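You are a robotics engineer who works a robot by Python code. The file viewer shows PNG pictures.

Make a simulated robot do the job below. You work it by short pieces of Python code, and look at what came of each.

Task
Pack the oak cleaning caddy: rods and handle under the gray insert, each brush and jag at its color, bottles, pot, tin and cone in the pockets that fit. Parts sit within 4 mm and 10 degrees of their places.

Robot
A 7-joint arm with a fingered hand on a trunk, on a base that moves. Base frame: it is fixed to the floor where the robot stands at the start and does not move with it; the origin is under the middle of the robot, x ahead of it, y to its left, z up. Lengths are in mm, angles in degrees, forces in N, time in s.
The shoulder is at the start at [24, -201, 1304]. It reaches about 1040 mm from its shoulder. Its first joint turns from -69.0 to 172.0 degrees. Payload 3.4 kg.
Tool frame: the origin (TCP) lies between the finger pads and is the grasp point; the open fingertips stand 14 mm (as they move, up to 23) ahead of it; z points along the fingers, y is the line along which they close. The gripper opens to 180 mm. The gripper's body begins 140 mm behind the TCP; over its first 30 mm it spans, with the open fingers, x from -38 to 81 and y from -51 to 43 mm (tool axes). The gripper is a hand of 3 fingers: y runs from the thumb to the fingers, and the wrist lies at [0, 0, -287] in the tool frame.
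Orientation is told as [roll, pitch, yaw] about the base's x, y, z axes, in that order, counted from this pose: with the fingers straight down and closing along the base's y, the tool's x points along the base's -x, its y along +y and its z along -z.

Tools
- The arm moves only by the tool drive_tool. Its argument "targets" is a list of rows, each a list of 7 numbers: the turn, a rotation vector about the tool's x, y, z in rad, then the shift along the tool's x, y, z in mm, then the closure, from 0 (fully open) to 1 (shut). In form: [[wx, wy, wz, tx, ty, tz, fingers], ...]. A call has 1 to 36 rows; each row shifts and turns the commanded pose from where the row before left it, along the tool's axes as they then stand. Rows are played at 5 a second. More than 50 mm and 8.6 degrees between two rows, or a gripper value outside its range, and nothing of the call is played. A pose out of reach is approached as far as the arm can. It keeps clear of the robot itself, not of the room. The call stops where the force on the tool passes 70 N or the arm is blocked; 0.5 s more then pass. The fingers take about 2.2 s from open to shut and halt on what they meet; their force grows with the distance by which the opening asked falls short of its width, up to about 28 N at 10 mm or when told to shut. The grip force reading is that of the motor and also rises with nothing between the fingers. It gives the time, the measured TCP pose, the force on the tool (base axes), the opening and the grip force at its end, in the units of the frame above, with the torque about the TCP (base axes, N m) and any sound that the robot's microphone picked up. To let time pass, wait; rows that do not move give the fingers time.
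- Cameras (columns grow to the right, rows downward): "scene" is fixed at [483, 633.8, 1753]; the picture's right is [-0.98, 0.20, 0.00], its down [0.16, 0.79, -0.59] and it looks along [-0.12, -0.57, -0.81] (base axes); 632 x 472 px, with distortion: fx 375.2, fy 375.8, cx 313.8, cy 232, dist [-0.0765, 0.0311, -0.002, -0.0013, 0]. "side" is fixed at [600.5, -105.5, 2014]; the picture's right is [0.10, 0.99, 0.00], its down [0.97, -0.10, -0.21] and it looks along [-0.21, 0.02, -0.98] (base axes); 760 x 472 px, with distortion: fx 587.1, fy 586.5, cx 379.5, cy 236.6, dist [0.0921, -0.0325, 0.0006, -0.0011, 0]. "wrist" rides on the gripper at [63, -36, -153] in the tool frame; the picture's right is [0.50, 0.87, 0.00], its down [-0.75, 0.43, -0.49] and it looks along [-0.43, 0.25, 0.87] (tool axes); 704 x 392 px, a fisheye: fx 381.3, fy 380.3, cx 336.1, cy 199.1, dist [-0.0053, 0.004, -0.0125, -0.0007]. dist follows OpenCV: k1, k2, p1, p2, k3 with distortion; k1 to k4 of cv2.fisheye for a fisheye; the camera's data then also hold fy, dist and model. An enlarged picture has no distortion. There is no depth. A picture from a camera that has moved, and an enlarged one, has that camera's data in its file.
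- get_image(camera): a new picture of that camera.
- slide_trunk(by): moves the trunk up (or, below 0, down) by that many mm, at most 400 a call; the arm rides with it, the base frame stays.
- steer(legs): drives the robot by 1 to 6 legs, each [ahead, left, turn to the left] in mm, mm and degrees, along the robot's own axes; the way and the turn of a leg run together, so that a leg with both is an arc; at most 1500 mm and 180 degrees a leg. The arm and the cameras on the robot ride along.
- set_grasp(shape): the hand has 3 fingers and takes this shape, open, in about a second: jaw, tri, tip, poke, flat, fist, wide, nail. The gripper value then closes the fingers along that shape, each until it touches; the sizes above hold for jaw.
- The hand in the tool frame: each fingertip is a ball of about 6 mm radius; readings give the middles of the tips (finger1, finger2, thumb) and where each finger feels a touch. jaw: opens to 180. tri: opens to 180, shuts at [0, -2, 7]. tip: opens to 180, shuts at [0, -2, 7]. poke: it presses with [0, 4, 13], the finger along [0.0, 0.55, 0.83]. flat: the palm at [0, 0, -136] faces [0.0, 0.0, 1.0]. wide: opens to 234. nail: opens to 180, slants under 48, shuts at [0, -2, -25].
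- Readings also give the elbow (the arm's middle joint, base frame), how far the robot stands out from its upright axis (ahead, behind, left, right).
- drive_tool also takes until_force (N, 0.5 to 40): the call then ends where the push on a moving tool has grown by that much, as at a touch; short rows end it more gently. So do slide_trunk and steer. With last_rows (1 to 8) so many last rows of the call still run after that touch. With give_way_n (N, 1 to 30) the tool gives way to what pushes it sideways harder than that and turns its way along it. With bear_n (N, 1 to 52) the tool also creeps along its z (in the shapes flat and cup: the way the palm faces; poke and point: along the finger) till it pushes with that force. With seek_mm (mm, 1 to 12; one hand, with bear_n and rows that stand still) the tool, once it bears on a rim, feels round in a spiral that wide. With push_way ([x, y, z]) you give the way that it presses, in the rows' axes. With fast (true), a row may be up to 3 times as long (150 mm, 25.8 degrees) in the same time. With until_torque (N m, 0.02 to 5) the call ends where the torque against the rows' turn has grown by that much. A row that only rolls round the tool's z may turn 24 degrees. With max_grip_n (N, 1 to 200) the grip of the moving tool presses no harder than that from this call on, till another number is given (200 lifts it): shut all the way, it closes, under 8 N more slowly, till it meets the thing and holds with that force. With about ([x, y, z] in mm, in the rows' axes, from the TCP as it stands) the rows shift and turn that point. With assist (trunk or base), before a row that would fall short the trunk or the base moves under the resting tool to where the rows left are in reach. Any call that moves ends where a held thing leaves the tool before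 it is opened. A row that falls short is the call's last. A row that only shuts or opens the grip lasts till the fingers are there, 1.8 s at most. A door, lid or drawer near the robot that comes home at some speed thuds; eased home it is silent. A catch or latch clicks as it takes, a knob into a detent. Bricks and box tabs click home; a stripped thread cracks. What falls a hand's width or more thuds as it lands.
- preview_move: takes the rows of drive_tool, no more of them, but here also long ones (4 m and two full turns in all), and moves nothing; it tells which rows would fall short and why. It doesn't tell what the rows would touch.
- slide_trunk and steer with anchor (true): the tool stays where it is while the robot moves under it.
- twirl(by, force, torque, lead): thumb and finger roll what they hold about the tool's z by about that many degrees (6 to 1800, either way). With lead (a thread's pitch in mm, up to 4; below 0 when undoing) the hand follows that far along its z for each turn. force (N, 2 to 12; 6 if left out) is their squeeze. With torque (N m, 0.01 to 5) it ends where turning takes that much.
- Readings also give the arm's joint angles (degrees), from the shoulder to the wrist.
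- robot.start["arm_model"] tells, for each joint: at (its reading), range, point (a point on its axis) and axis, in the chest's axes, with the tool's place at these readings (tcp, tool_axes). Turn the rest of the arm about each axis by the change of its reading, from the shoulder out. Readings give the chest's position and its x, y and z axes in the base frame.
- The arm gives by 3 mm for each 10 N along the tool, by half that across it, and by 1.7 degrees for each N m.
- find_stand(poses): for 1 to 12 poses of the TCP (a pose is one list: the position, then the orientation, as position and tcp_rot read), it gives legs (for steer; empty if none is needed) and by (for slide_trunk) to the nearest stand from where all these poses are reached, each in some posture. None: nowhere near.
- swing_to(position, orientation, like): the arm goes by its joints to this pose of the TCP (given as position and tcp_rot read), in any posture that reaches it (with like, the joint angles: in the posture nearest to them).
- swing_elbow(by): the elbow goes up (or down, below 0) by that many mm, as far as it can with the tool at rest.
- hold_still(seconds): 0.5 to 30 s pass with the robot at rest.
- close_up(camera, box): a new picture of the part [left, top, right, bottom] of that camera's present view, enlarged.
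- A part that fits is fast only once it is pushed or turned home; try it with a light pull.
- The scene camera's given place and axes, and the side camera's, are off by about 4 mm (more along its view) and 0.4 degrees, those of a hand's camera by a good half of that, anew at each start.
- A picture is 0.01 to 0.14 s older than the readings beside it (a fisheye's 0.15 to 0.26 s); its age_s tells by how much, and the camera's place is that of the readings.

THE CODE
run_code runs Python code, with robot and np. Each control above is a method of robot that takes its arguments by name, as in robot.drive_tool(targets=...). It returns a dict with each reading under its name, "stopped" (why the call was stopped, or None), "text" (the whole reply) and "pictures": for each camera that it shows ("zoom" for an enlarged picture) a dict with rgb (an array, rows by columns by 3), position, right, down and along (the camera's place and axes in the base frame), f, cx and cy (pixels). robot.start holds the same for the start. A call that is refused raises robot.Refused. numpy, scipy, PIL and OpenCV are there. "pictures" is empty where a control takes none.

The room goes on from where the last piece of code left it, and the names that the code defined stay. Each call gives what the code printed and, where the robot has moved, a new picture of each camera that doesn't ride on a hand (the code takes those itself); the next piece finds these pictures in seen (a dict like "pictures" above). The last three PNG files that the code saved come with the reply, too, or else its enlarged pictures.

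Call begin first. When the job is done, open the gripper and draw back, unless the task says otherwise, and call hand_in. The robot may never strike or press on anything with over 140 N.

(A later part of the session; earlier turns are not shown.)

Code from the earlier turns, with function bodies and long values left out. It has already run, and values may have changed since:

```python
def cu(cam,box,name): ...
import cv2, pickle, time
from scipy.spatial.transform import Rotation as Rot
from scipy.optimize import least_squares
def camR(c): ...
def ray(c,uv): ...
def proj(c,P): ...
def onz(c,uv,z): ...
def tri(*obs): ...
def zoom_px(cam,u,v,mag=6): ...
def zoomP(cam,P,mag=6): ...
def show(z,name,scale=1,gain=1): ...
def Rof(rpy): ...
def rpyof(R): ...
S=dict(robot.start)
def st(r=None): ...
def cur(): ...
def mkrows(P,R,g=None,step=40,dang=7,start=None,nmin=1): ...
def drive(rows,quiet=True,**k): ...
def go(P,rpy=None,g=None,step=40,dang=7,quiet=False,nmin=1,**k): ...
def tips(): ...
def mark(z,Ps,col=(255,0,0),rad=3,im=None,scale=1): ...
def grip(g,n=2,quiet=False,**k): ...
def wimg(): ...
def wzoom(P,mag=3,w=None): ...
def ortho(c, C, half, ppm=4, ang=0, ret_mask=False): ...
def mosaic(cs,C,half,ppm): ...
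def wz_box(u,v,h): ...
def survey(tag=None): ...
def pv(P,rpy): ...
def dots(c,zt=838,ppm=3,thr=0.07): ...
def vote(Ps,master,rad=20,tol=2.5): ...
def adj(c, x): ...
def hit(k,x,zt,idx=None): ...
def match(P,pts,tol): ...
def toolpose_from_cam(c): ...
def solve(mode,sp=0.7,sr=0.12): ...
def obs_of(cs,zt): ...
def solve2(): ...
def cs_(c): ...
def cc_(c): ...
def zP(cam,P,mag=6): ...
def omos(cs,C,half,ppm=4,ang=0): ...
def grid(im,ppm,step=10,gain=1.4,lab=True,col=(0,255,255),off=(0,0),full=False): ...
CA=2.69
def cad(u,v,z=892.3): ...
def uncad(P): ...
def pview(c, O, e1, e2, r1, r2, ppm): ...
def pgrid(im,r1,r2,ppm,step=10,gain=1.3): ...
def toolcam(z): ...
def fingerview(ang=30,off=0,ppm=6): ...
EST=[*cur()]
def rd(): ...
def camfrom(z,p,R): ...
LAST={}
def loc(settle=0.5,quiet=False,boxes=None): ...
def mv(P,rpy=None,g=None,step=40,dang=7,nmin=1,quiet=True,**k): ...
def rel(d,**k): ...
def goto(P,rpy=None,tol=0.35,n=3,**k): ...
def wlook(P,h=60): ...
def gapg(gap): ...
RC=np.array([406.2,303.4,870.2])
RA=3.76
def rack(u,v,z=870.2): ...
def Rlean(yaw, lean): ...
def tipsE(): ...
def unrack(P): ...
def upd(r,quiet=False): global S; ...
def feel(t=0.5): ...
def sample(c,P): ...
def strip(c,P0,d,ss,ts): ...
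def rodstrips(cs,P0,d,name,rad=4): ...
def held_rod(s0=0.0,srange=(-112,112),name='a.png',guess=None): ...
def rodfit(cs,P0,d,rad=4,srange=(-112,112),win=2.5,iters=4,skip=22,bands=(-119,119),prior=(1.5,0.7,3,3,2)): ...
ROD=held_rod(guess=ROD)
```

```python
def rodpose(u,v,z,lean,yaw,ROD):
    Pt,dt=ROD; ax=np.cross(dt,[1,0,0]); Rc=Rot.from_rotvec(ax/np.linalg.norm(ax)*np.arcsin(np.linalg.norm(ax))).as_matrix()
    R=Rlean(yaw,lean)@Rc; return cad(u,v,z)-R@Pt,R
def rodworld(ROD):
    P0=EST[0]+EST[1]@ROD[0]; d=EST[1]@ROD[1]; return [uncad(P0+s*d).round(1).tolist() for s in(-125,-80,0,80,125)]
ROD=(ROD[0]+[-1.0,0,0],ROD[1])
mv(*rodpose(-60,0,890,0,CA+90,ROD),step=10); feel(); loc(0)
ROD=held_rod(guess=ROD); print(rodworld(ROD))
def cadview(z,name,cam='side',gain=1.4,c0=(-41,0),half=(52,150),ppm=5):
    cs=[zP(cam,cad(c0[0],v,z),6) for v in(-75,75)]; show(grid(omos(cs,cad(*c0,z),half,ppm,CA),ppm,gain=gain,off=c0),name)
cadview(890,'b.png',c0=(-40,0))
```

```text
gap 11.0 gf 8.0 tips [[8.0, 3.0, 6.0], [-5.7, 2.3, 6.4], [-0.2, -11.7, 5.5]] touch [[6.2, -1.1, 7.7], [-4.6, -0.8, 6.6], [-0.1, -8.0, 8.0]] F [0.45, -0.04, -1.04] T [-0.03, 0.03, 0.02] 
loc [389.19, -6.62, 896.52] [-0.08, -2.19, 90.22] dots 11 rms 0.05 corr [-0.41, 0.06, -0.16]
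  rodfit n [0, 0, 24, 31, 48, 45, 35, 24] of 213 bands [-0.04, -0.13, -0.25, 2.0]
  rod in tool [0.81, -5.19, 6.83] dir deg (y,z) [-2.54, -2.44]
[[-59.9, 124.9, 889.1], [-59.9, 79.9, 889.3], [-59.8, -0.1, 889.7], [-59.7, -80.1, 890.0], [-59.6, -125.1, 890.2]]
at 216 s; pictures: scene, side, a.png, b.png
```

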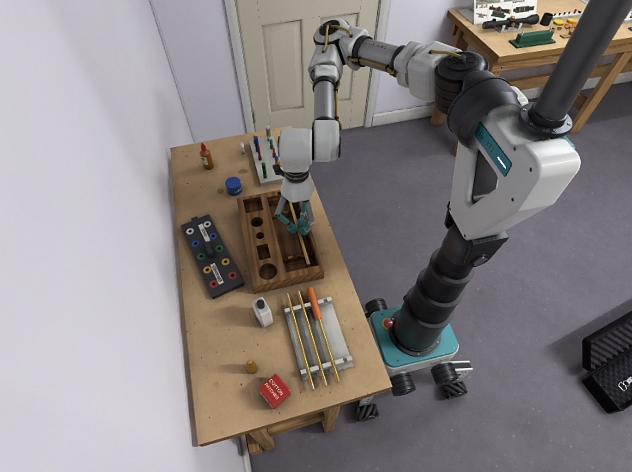

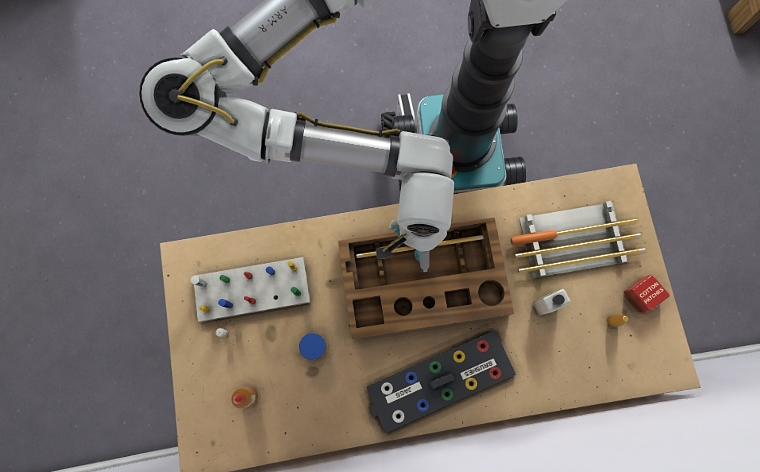

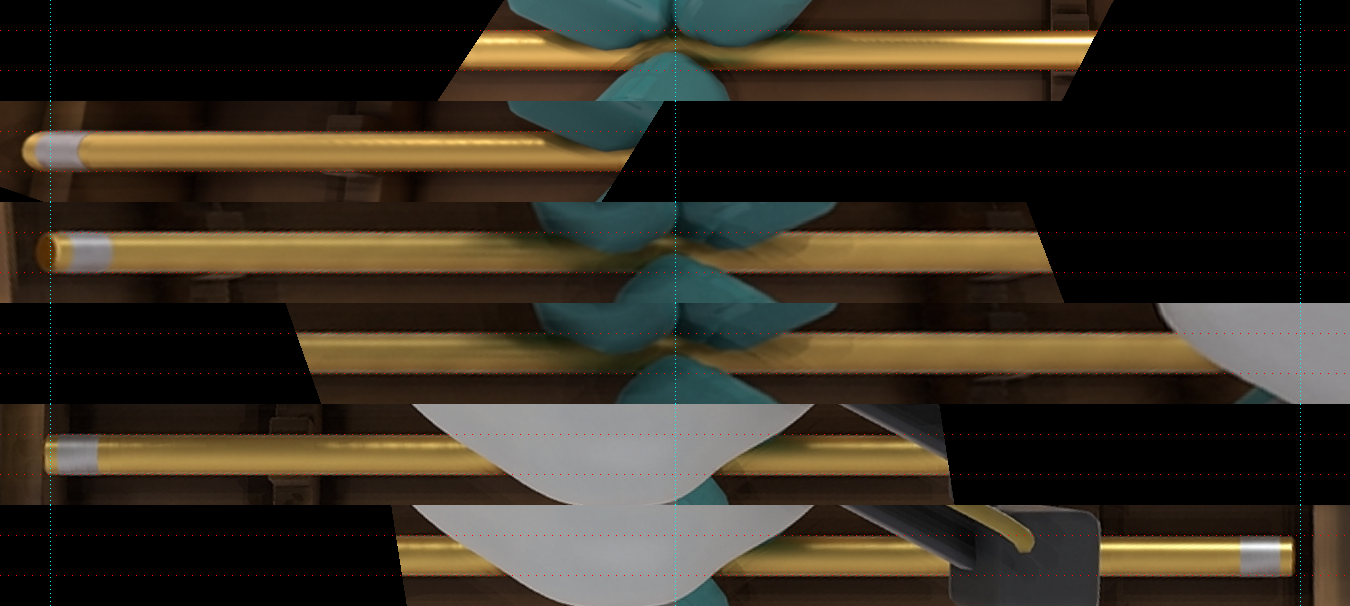

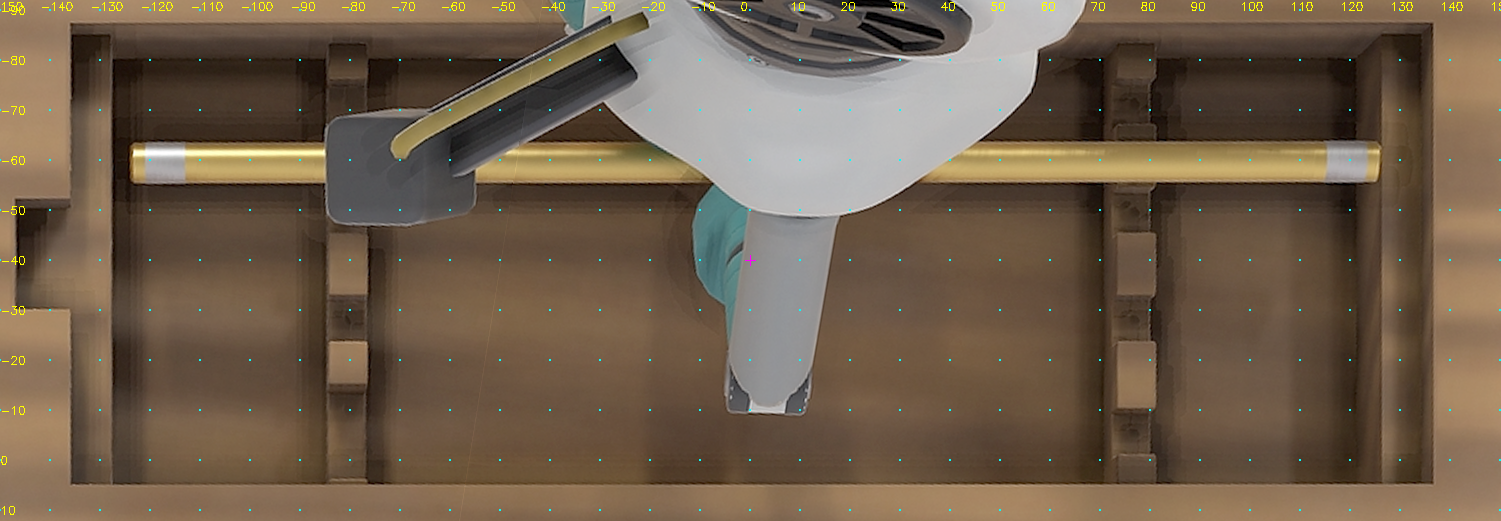

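```python
ROD=(ROD[0]+[-1.2,0,0],ROD[1])
mv(*rodpose(-60.5,0,880,0,CA+90,ROD),step=3,until_force=2.5); feel(); loc(0); print(rodworld(ROD))
mv(*rodpose(-62,0,878.6,6,CA+90,ROD),dang=2); feel(); loc(0); print(rodworld(ROD))
mv(*rodpose(-64,0,878.6,16,CA+90,ROD),dang=2.5); feel(); loc(0); print(rodworld(ROD))
cadview(878,'b.png',c0=(-40,0))
z=wlook(cad(-64,0,878),150); show(z,'a.png',1,1.3)
```

```text
STOPPED stopped in row 4: the force on the tool changed by as much as was asked; the commanded pose now lies on the row's line, as far along as the tool got
  gap 10.9 gf 8.4 tips [[8.0, 3.0, 6.0], [-5.7, 2.3, 6.4], [-0.2, -11.7, 5.5]] touch [[6.2, -0.8, 7.6], [-5.3, -1.5, 7.3], [0.3, -8.5, 6.9]] F [0.05, -0.29, -0.43] T [0.01, 0.01, 0.0] 
loc [389.54, -7.98, 888.4] [-0.08, -2.2, 90.23] dots 9 rms 0.06 corr [-0.72, 0.21, 0.21]
[[-59.6, 124.7, 881.1], [-59.6, 79.7, 881.2], [-59.4, -0.3, 881.6], [-59.3, -80.3, 881.9], [-59.3, -125.3, 882.1]]
  gap 11.1 gf 7.8 tips [[8.0, 3.0, 6.0], [-5.7, 2.3, 6.4], [-0.2, -11.7, 5.5]] touch [[5.7, -0.9, 6.9], [-4.8, -0.5, 6.5], [-0.3, -8.3, 7.1]] F [1.3, -0.41, 4.53] T [-0.02, -0.01, 0.0] 
loc [388.23, -7.19, 888.07] [5.78, -2.49, 89.87] dots 10 rms 0.04 corr [-1.53, -0.11, 0.31]
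[[-61.3, 125.6, 881.5], [-61.4, 80.6, 881.2], [-61.4, 0.6, 880.8], [-61.5, -79.4, 880.3], [-61.5, -124.4, 880.1]]
  gap 11.2 gf 8.0 tips [[5.6, 3.1, 6.1], [-5.7, 2.3, 6.4], [-0.2, -11.7, 5.5]] touch [[5.9, -1.9, 6.8], [-4.7, 0.4, 6.7], [0.3, -8.3, 7.3]] F [2.03, 0.0, 7.22] T [0.02, -0.04, -0.02] 
loc [388.35, -6.85, 888.0] [15.9, -1.5, 89.46] dots 8 rms 0.04 corr [-1.6, -0.62, 0.22]
[[-62.4, 125.9, 879.7], [-62.5, 80.9, 879.8], [-62.7, 0.9, 880.0], [-62.8, -79.1, 880.2], [-62.9, -124.1, 880.3]]
at 222 s; pictures: scene, side, b.png, a.png
```

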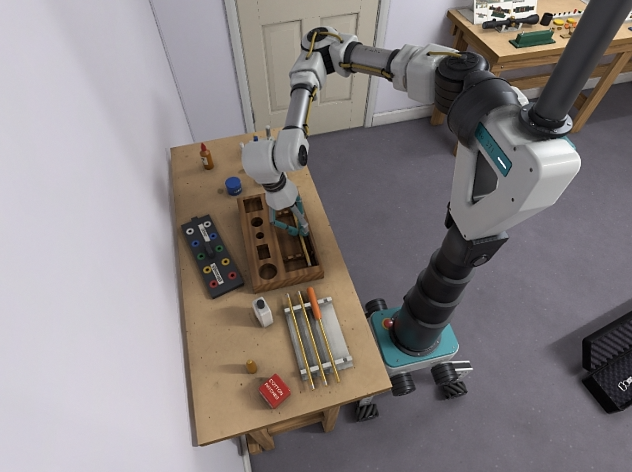

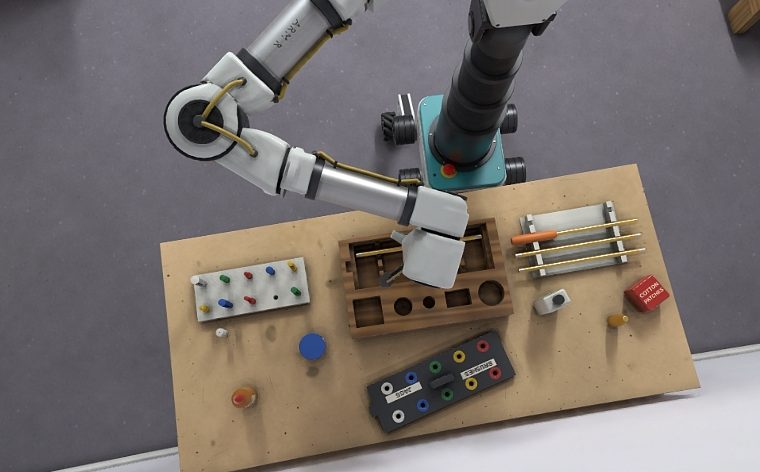

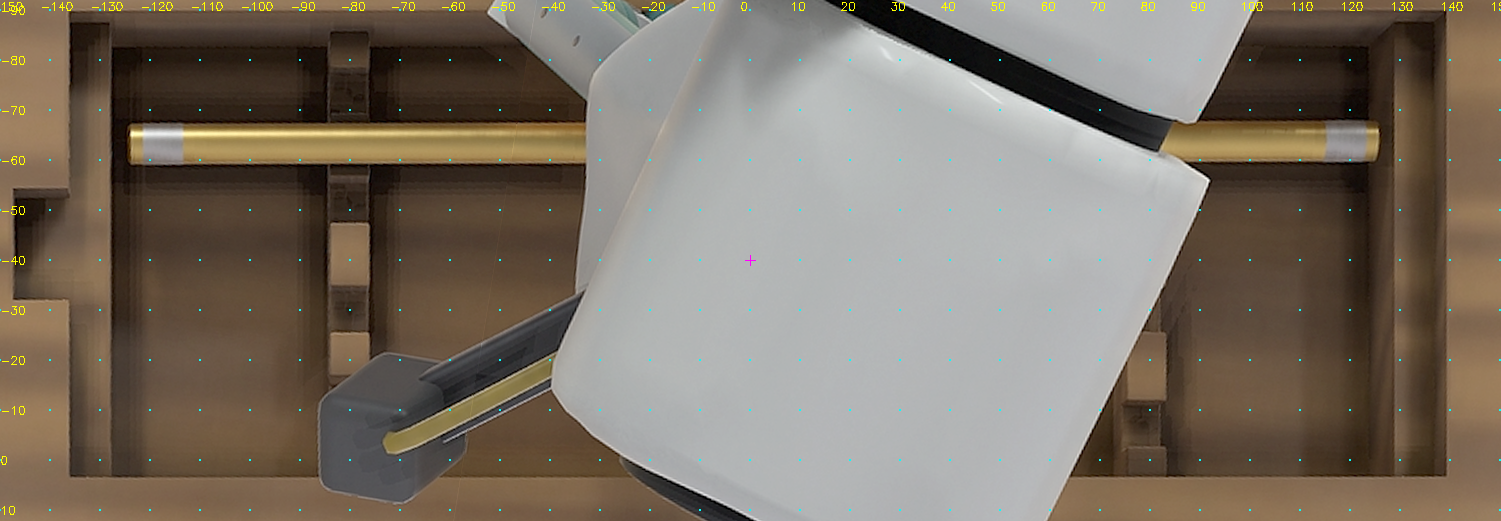

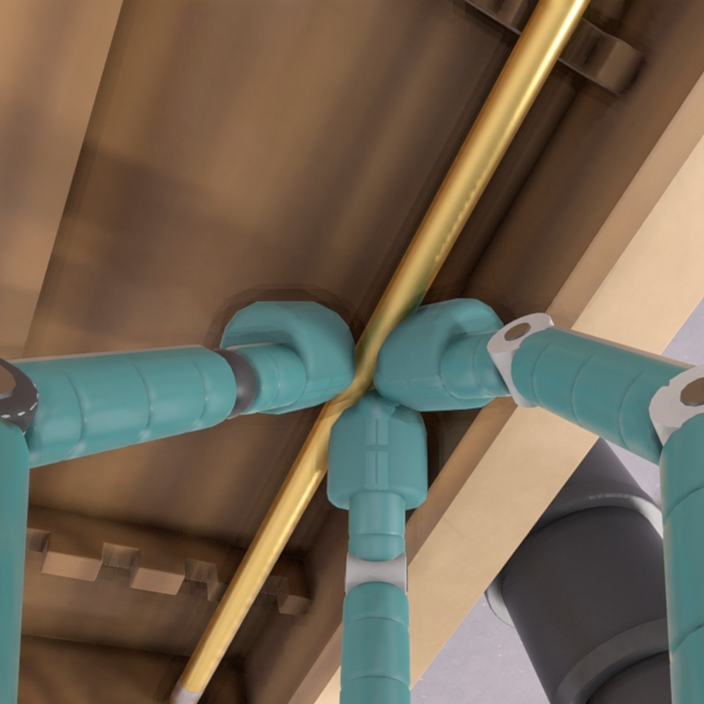

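```python
rel((0,0,2.0)); feel(); loc(0); print(rodworld(ROD))
ROD=(np.array([ROD[0][0],ROD[0][1],8.8]),ROD[1]); print(rodworld(ROD))
mv(*rodpose(-66,0,878.6,24,CA+90,ROD),dang=2.5); feel(); loc(0); print(rodworld(ROD))
mv(*rodpose(-68,0,878.6,31,CA+90,ROD),dang=2.5); feel(); loc(0); print(rodworld(ROD))
cadview(878,'b.png',c0=(-40,0))
z=wlook(cad(-68,0,878),150); show(z,'a.png',1,1.3)
```

```text
gap 11.1 gf 8.1 tips [[5.2, 2.8, 5.9], [-5.7, 2.3, 6.4], [-0.2, -11.7, 5.5]] touch [[5.5, -0.7, 7.1], [-4.5, -0.1, 7.8], [0.1, -8.6, 6.7]] F [1.27, 0.29, 5.38] T [-0.03, -0.01, 0.03] 
loc [387.7, -6.82, 888.24] [15.96, -1.5, 89.47] dots 9 rms 0.04 corr [-0.98, -0.33, 0.03]
[[-63.1, 125.9, 879.9], [-63.2, 80.9, 880.0], [-63.3, 0.9, 880.3], [-63.5, -79.1, 880.5], [-63.5, -124.1, 880.6]]
[[-63.6, 126.0, 878.0], [-63.7, 81.0, 878.2], [-63.9, 1.0, 878.4], [-64.0, -79.0, 878.6], [-64.1, -124.0, 878.7]]
  gap 11.1 gf 8.0 tips [[5.2, 2.8, 5.9], [-5.7, 2.3, 6.4], [-0.2, -11.7, 5.5]] touch [[6.2, -1.3, 6.8], [-4.3, -0.5, 7.0], [0.1, -7.7, 7.6]] F [1.1, 0.67, 3.48] T [-0.01, -0.05, 0.01] 
loc [386.71, -8.29, 888.81] [24.47, -1.31, 89.26] dots 6 rms 0.06 corr [1.12, -0.49, -0.54]
[[-66.2, 124.6, 879.0], [-66.2, 79.6, 878.9], [-66.4, -0.4, 878.7], [-66.5, -80.4, 878.5], [-66.6, -125.4, 878.4]]
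  gap 11.1 gf 8.1 tips [[6.6, 3.9, 6.5], [-5.7, 2.3, 6.4], [-0.2, -11.7, 5.5]] touch [[6.4, -0.9, 6.7], [-4.0, -0.4, 6.7], [0.3, -8.6, 7.0]] F [1.25, -0.1, 4.31] T [0.0, 0.0, -0.03] 
loc [386.46, -7.16, 889.52] [30.95, -0.74, 89.08] dots 0 rms 0.00 corr [0.0, 0.0, 0.0]
[[-67.4, 125.7, 879.2], [-67.5, 80.7, 879.2], [-67.7, 0.7, 879.3], [-68.0, -79.3, 879.4], [-68.1, -124.3, 879.4]]
at 226 s; pictures: scene, side, b.png, a.png
```

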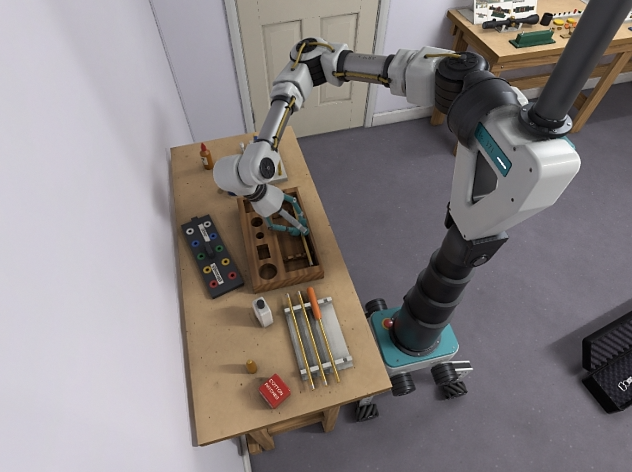

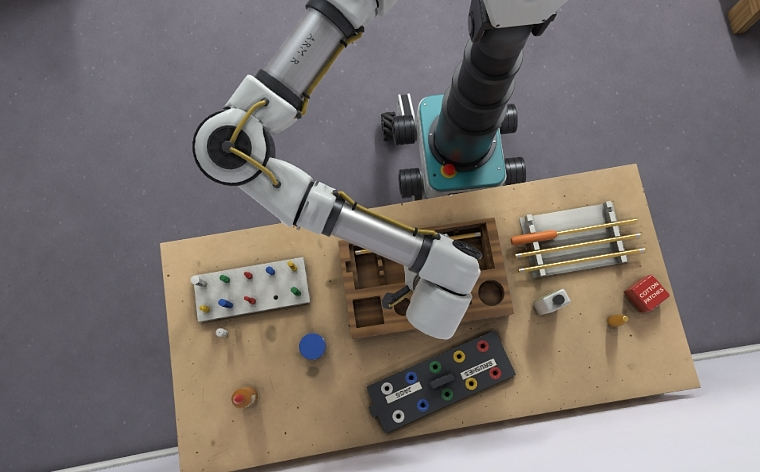

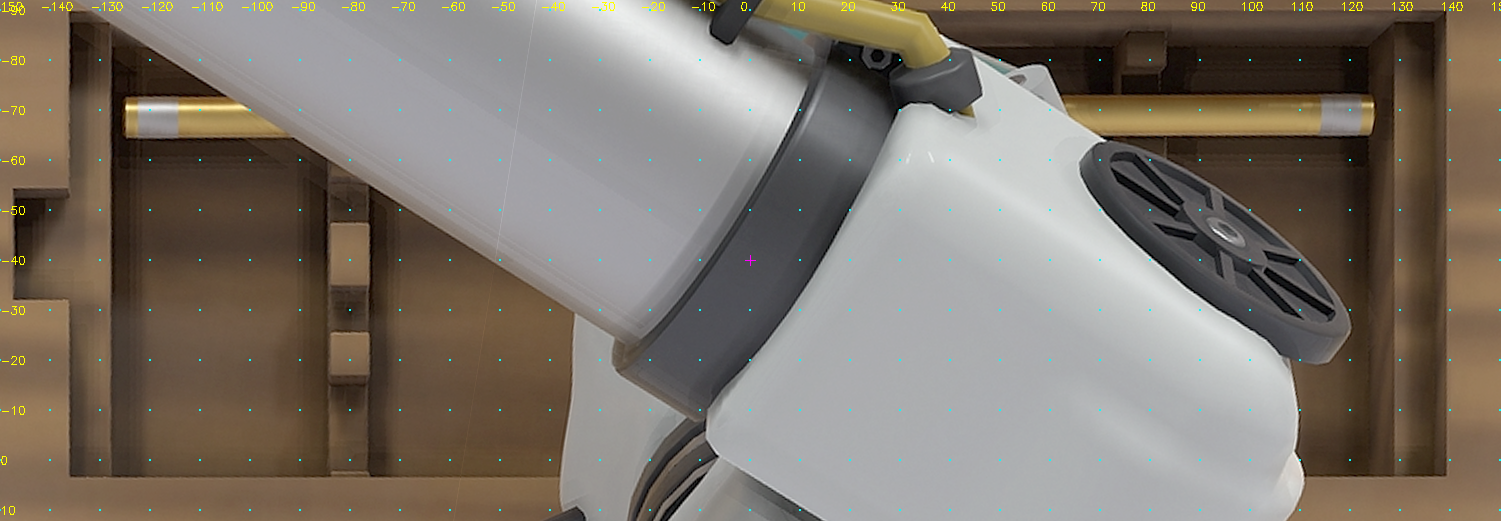

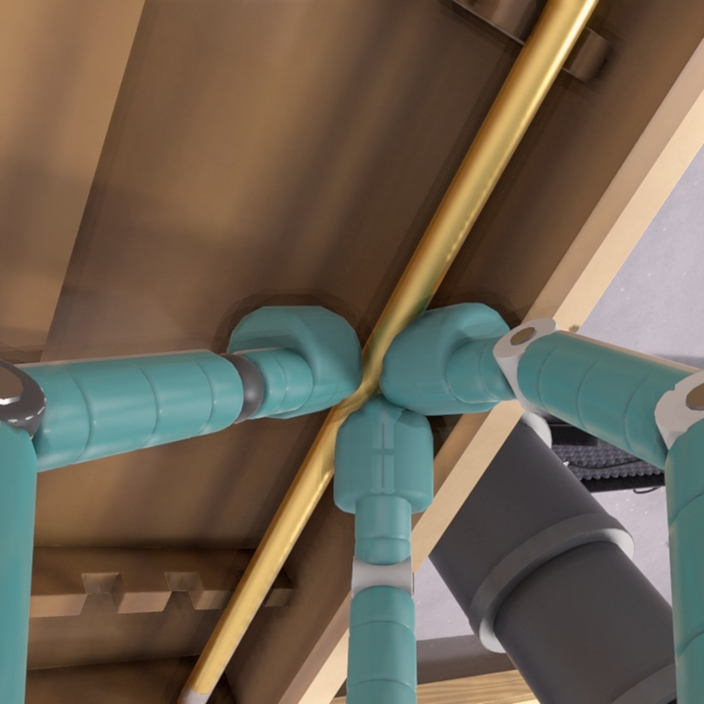

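```python
eu=cad(1,0)-cad(0,0); ev=cad(0,1)-cad(0,0)
for i in range(3):
    r=rel(-1.5*eu,nmin=2); feel(); 
loc(0); print(rodworld(ROD))
cadview(876,'b.png',c0=(-40,0))
z=wlook(cad(-68,0,878),150); show(z,'a.png',1,1.3)
```

```text
gap 11.1 gf 8.0 tips [[6.6, 3.9, 6.5], [-5.7, 2.3, 6.4], [-0.2, -11.7, 5.5]] touch [[5.5, -0.9, 6.9], [-3.7, 0.2, 6.9], [-0.1, -7.6, 7.0]] F [2.09, 0.01, 5.15] T [0.01, -0.01, 0.01] 
  gap 2.4 gf 5.1 tips [[5.9, 3.0, 8.6], [-5.0, 2.8, 8.8], [-0.2, -11.4, 7.0]] touch [None, None, [0.0, -7.6, 12.2]] F [0.36, -0.34, 0.79] T [-0.03, 0.0, 0.04] 
  gap 2.3 gf 4.9 tips [[4.6, 1.1, 7.1], [-4.1, 1.9, 6.5], [0.4, -7.8, 7.3]] touch [None, None, [2.4, -5.7, 10.8]] F [2.68, -0.66, 2.61] T [-0.02, -0.07, 0.03] 
loc [382.02, -7.96, 887.95] [30.84, -0.72, 89.06] dots 6 rms 0.08 corr [0.59, -0.53, 0.07]
[[-71.8, 125.2, 877.6], [-71.9, 80.2, 877.6], [-72.2, 0.2, 877.7], [-72.5, -79.8, 877.8], [-72.6, -124.8, 877.9]]
at 230 s; pictures: scene, side, b.png, a.png
```

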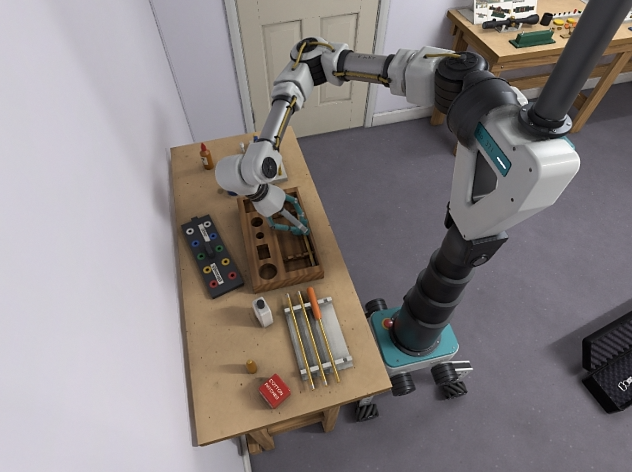

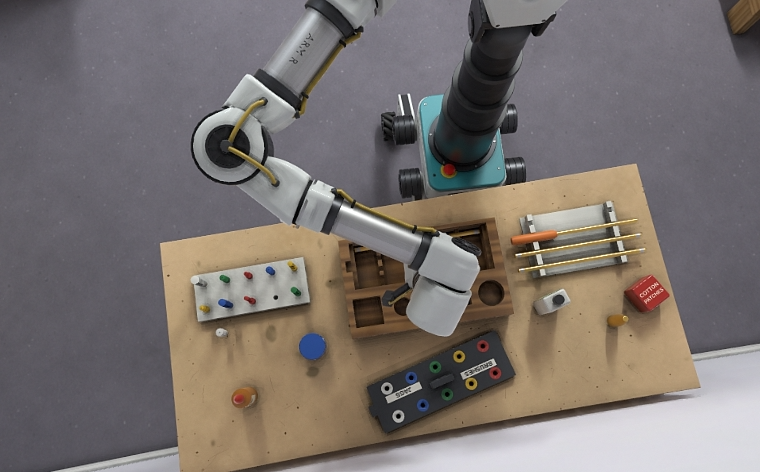

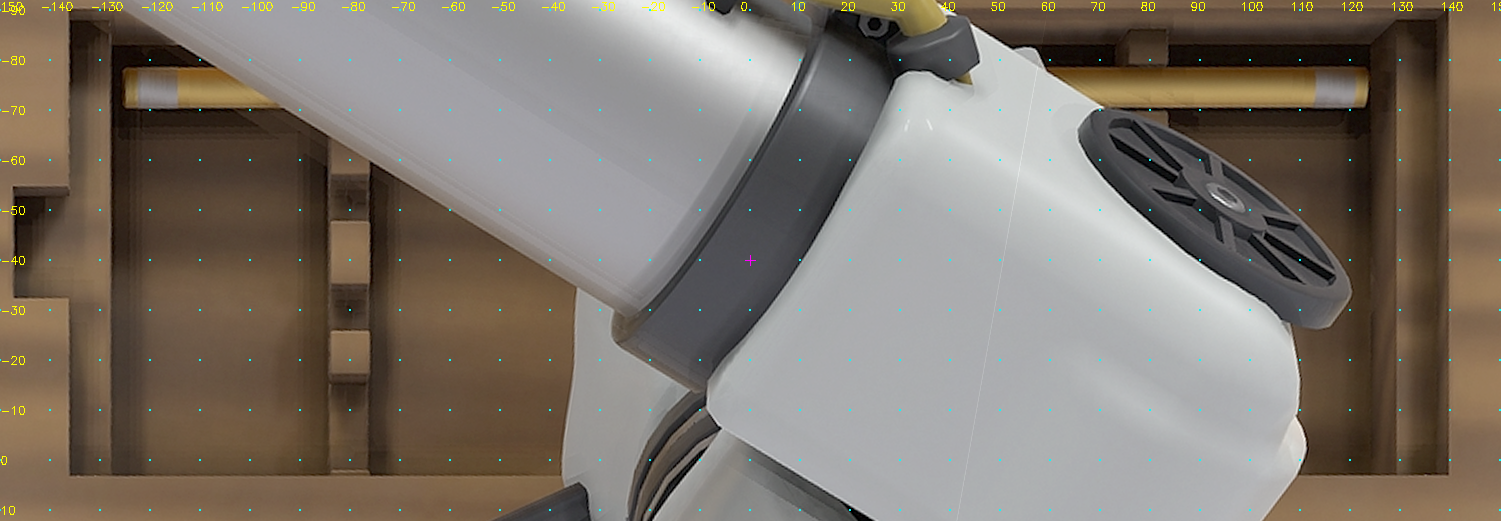

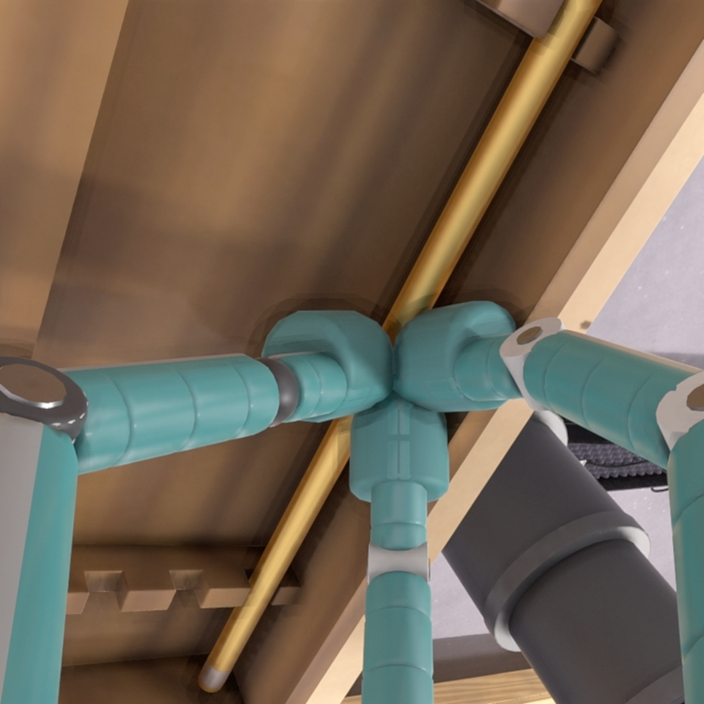

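```python
mv(EST[0]-EST[1][:,2]*15+[0,0,5],step=5); feel()
mv(cad(-45,0,960),Rlean(CA+90,20),step=20); mv(cad(-45,100,990),(0,0,CA+90),step=30)
grip(gapg(24),3,True)
mv(rack(-15,-10,990),(0,0,RA)); mv(rack(-11,-10,960),(0,0,RA-90)); print(S['joint angles'])
cadview(870.9,'a.png',c0=(-40,0))
goto(rack(-11.5,-10,900),(0,0,RA-90),tol=0.6,n=2); print(unrack(EST[0]),S['joint angles'])
show(grid(omos(LAST['zs'],RC,(70,135),5,RA),5,gain=1.0),'b.png')
```

```text
STOPPED stopped in row 4: the held thing left the tool; the commanded pose is now the measured one
  gap 1.3 gf 7.5 tips [[4.6, 1.1, 7.1], [-3.0, 3.4, 7.4], [-0.5, -6.9, 6.8]] touch None F [-0.02, 0.0, -0.22] T [0.03, 0.01, -0.02] 
[77.2, 15.5, -87.3, 121.9, 78.5, -96.0, 101.5]
at [395.82, 293.99, 899.57] [0.31, -0.03, -86.48] err 1.46 mm 0.40 deg tries 2
[-11.   -8.7 899.6] [73.2, 15.4, -93.2, 119.4, 71.0, -91.7, 100.7]
at 245 s; pictures: scene, side, a.png, b.png
```

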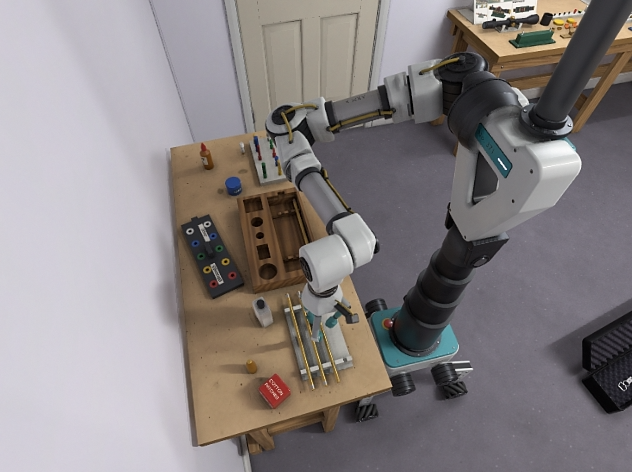

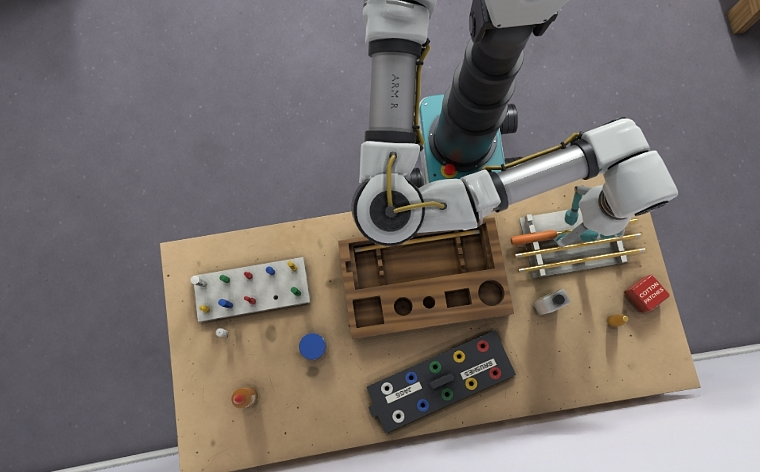

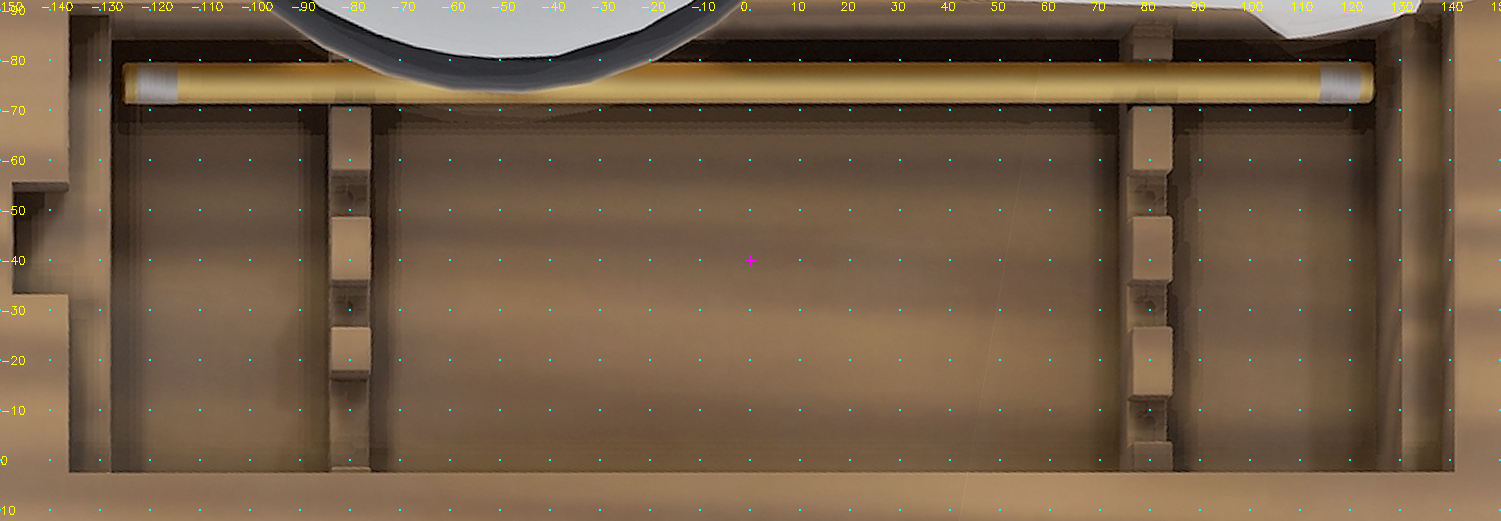

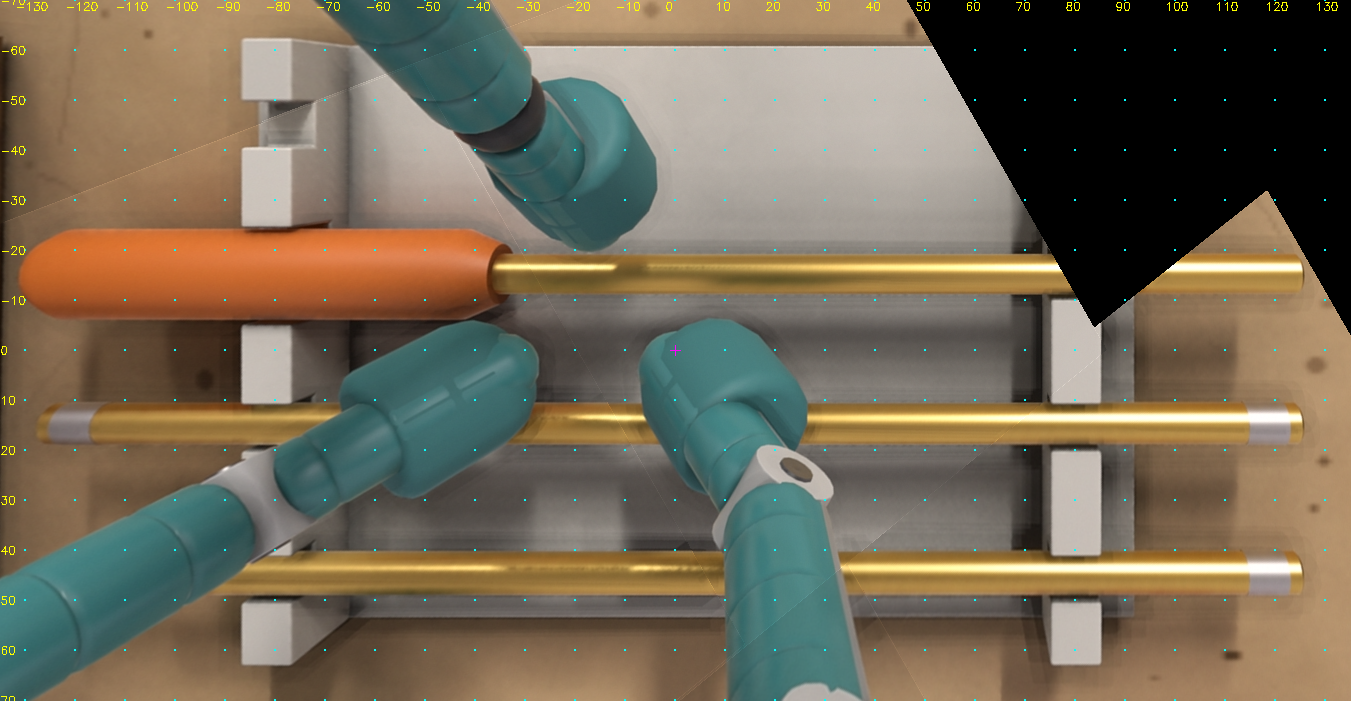

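```python
R_=Rlean(CA-90,0)
rows=mkrows(rack(-11,-10,960),R_,step=60); s_=(rack(-11,-10,960),R_)
for P,R in [(cad(-20,-10,950),R_),(cad(-20,-10,886),R_),(cad(-14,-10,888),Rlean(CA-90,32)),(cad(-30,-10,920),Rlean(CA-90,25))]:
    rows+=mkrows(P,R,start=s_,step=60,dang=8); s_=(P,R)
print(len(rows),robot.preview_move(targets=rows)['text'])
def pinch(u,v,yaw,z=875.6):
    sg=1 if yaw<0 else -1
    r=mv(rack(u+sg*3.0,v,z+3),(0,0,RA+yaw),step=4,until_force=3)
    goto(rack(u+sg*3.0,v,z),(0,0,RA+yaw),tol=0.5,n=4); print('  rack frame',unrack(EST[0]))
    grip(gapg(13.5),4,True,max_grip_n=8); feel()
    grip(gapg(10),4,True); feel(1)
pinch(-15,-10,-90)
for i in range(3):
    rel((0,0,1.7)); feel(1.5); p,_=loc(0,True); print(unrack(p))
z=wlook(rack(-15,-10,869.8),190); show(mark(z,[rack(-15,v,869.8) for v in (-125,-80,-60,-40,0,40,80,125)]),'a.png',1.0)
z=zP('scene',rack(-15,0,880),4); show(mark(z,[rack(-15,v,869.8) for v in (-125,-80,0,80,125)]),'b.png',1.7)
```

```text
15 would fall short: row 15 (row 15: joint 4 at its end (1 is at the shoulder); short by 35.0 mm and 7.0 degrees; another posture of the arm reaches the last pose; with assist the robot looks for a place from which the rows are in reach)
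fingertips at the last pose, as now bent (base frame): [[436.0, 0.0, 918.0], [437.0, -31.0, 918.0], [412.0, -16.0, 907.0]]
at [394.95, 292.89, 875.47] [0.04, -0.39, -86.1] err 0.29 mm 0.42 deg tries 4
  rack frame [-11.9  -9.8 875.5]
  gap 13.1 gf 0.7 tips [[10.1, 5.9, 6.8], [-9.7, 5.5, 6.6], [0.0, -13.0, 7.2]] touch [[9.8, -0.3, 6.5], [-10.5, -0.2, 7.2], [-0.2, -6.2, 5.6]] F [0.26, -0.13, 0.0] T [-0.01, -0.03, 0.0] 
  gap 10.3 gf 2.7 tips [[6.1, 5.0, 5.7], [-5.7, 5.2, 6.4], [-1.6, -11.8, 6.3]] touch [[5.2, 0.2, 5.3], [-6.4, 1.2, 6.0], [0.1, -6.6, 6.5]] F [0.16, -0.29, -0.03] T [-0.01, 0.0, 0.01] 
  gap 11.7 gf 3.9 tips [[7.1, 6.0, 6.0], [-8.4, 6.1, 6.4], [0.4, -11.4, 7.0]] touch [[7.4, 1.7, 5.6], [-8.2, 1.7, 6.4], [0.0, -7.9, 6.6]] F [0.01, -0.15, 0.03] T [-0.02, -0.02, -0.01] 
[-11.7  -9.3 877.4]
  gap 10.5 gf 1.4 tips [[6.5, 6.3, 5.7], [-6.8, 6.2, 6.4], [-0.2, -10.8, 7.4]] touch [[6.4, 0.6, 5.3], [-6.8, 0.7, 6.5], [-0.3, -6.8, 5.2]] F [-0.15, -0.05, -0.55] T [0.03, -0.04, 0.03] 
[-11.4  -9.9 879.1]
  gap 9.7 gf 1.0 tips [[7.9, 6.3, 7.6], [-7.7, 6.1, 6.7], [0.3, -12.0, 7.8]] touch [[7.2, 0.8, 4.8], [-8.2, 0.8, 5.8], [0.3, -7.1, 5.3]] F [-0.07, -0.24, -0.38] T [0.01, 0.01, -0.02] 
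[-11.4 -10.1 880.8]
at 263 s; pictures: scene, side, a.png, b.png
```

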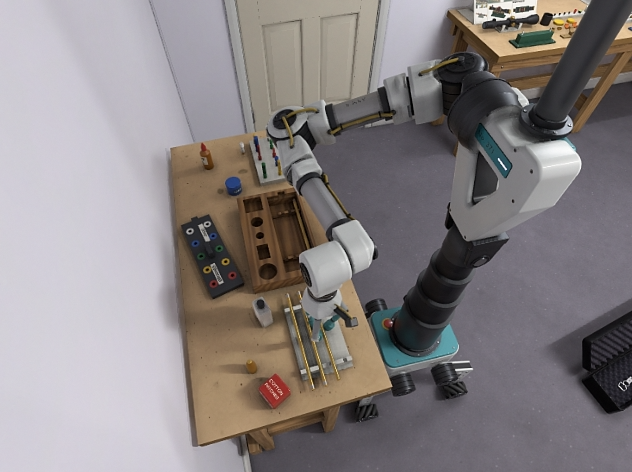

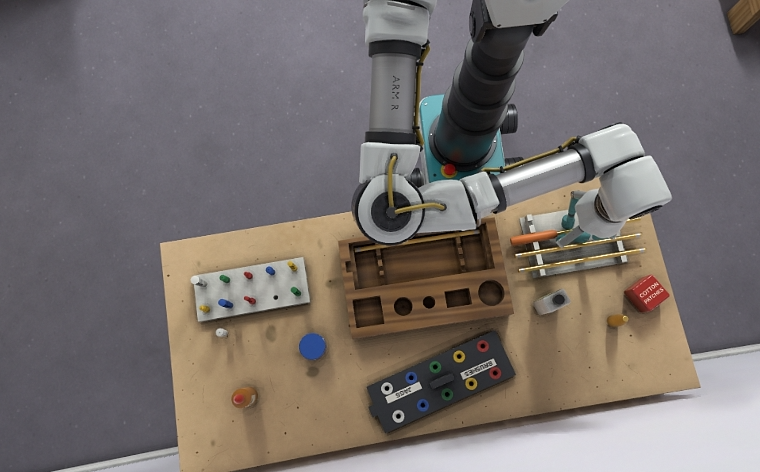

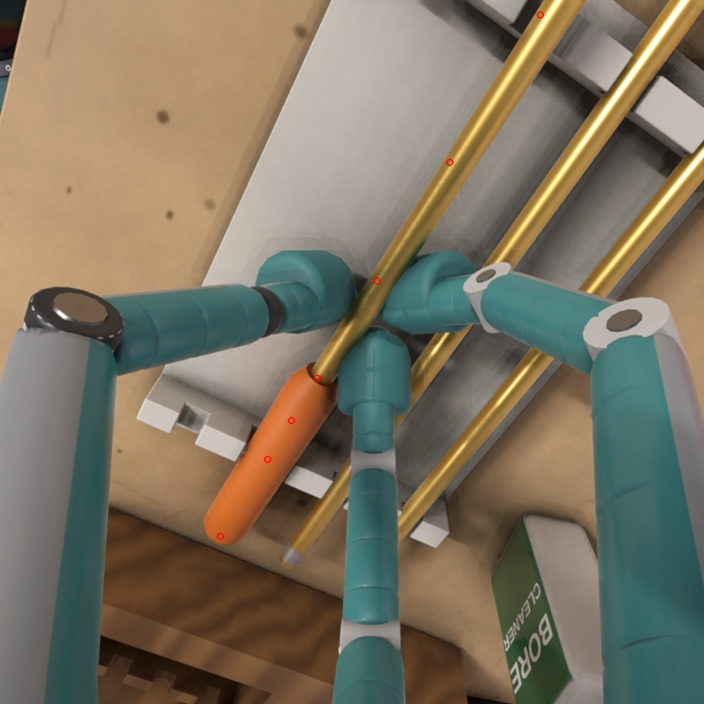

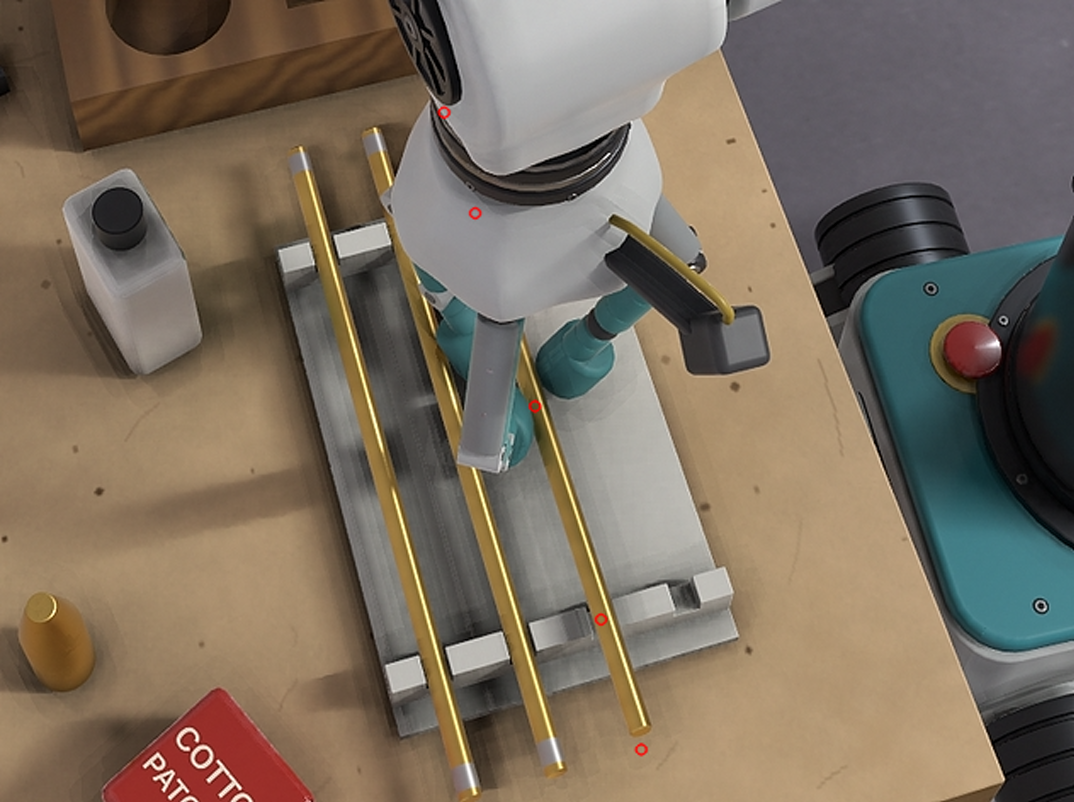

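```python
feel(15)
mv(rack(-11.7,-10,875.3),(0,0,RA-90),step=1.5); feel(1); loc(0); print(unrack(EST[0]))
grip(gapg(21),4,True); feel(10)
z=wlook(rack(-15,-10,869.8),190); show(mark(z,[rack(-15,v,869.8) for v in (-125,-80,-60,-40,0,40,80,125)]),'a.png',1.0)
grip(gapg(13.5),4,True); grip(gapg(10),4,True); feel()
mv(rack(-11.7,10,876),(0,0,RA-90),step=3); feel()
grip(gapg(32),4,True); rel((0,0,25),step=10); loc()
show(grid(omos(LAST['zs'],RC,(70,150),5,RA),5,gain=1.0),'b.png')
```

```text
gap 8.2 gf 0.8 tips [[7.9, 6.3, 7.6], [-9.3, 6.0, 6.7], [-0.3, -10.5, 8.4]] touch [[7.6, 0.7, 6.4], [-9.2, 0.6, 5.5], [0.4, -7.2, 6.0]] F [0.0, -0.01, -0.5] T [0.0, 0.02, 0.01] 
  gap 8.3 gf 0.6 tips [[7.9, 6.3, 7.6], [-9.3, 6.0, 6.7], [-0.3, -10.5, 8.4]] touch [[8.0, 1.0, 5.8], [-8.7, 1.6, 7.0], [-0.4, -7.2, 5.7]] F [0.18, 0.43, -0.27] T [-0.04, 0.01, 0.0] 
loc [395.03, 292.68, 875.58] [0.13, 0.15, -86.09] dots 18 rms 0.05 corr [0.23, 0.73, -0.17]
[-11.8 -10.  875.6]
  gap 20.5 gf 0.1 tips [[13.5, 8.4, 7.0], [-15.0, 8.0, 6.6], [0.1, -16.5, 6.5]] touch None F [-0.06, 0.06, 0.07] T [-0.01, -0.03, 0.01] 
  gap 11.5 gf 4.3 tips [[6.8, 5.4, 5.4], [-6.4, 5.5, 5.9], [-0.2, -11.6, 6.2]] touch [[7.3, -0.1, 6.5], [-7.0, -0.3, 5.8], [-0.3, -8.2, 7.4]] F [0.28, 0.11, -0.26] T [-0.02, 0.04, 0.04] 
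  gap 11.1 gf 3.2 tips [[6.0, 4.4, 5.7], [-7.4, 6.0, 6.0], [-0.2, -11.6, 6.2]] touch [[6.0, 0.6, 6.7], [-7.2, 0.3, 6.1], [0.1, -6.9, 6.7]] F [-0.15, -0.46, -0.19] T [-0.01, 0.01, 0.01] 
loc [393.88, 311.92, 900.65] [-0.09, -0.11, -86.45] dots 20 rms 0.06 corr [-0.25, 0.22, 0.52]
at 301 s; pictures: scene, side, a.png, b.png
```

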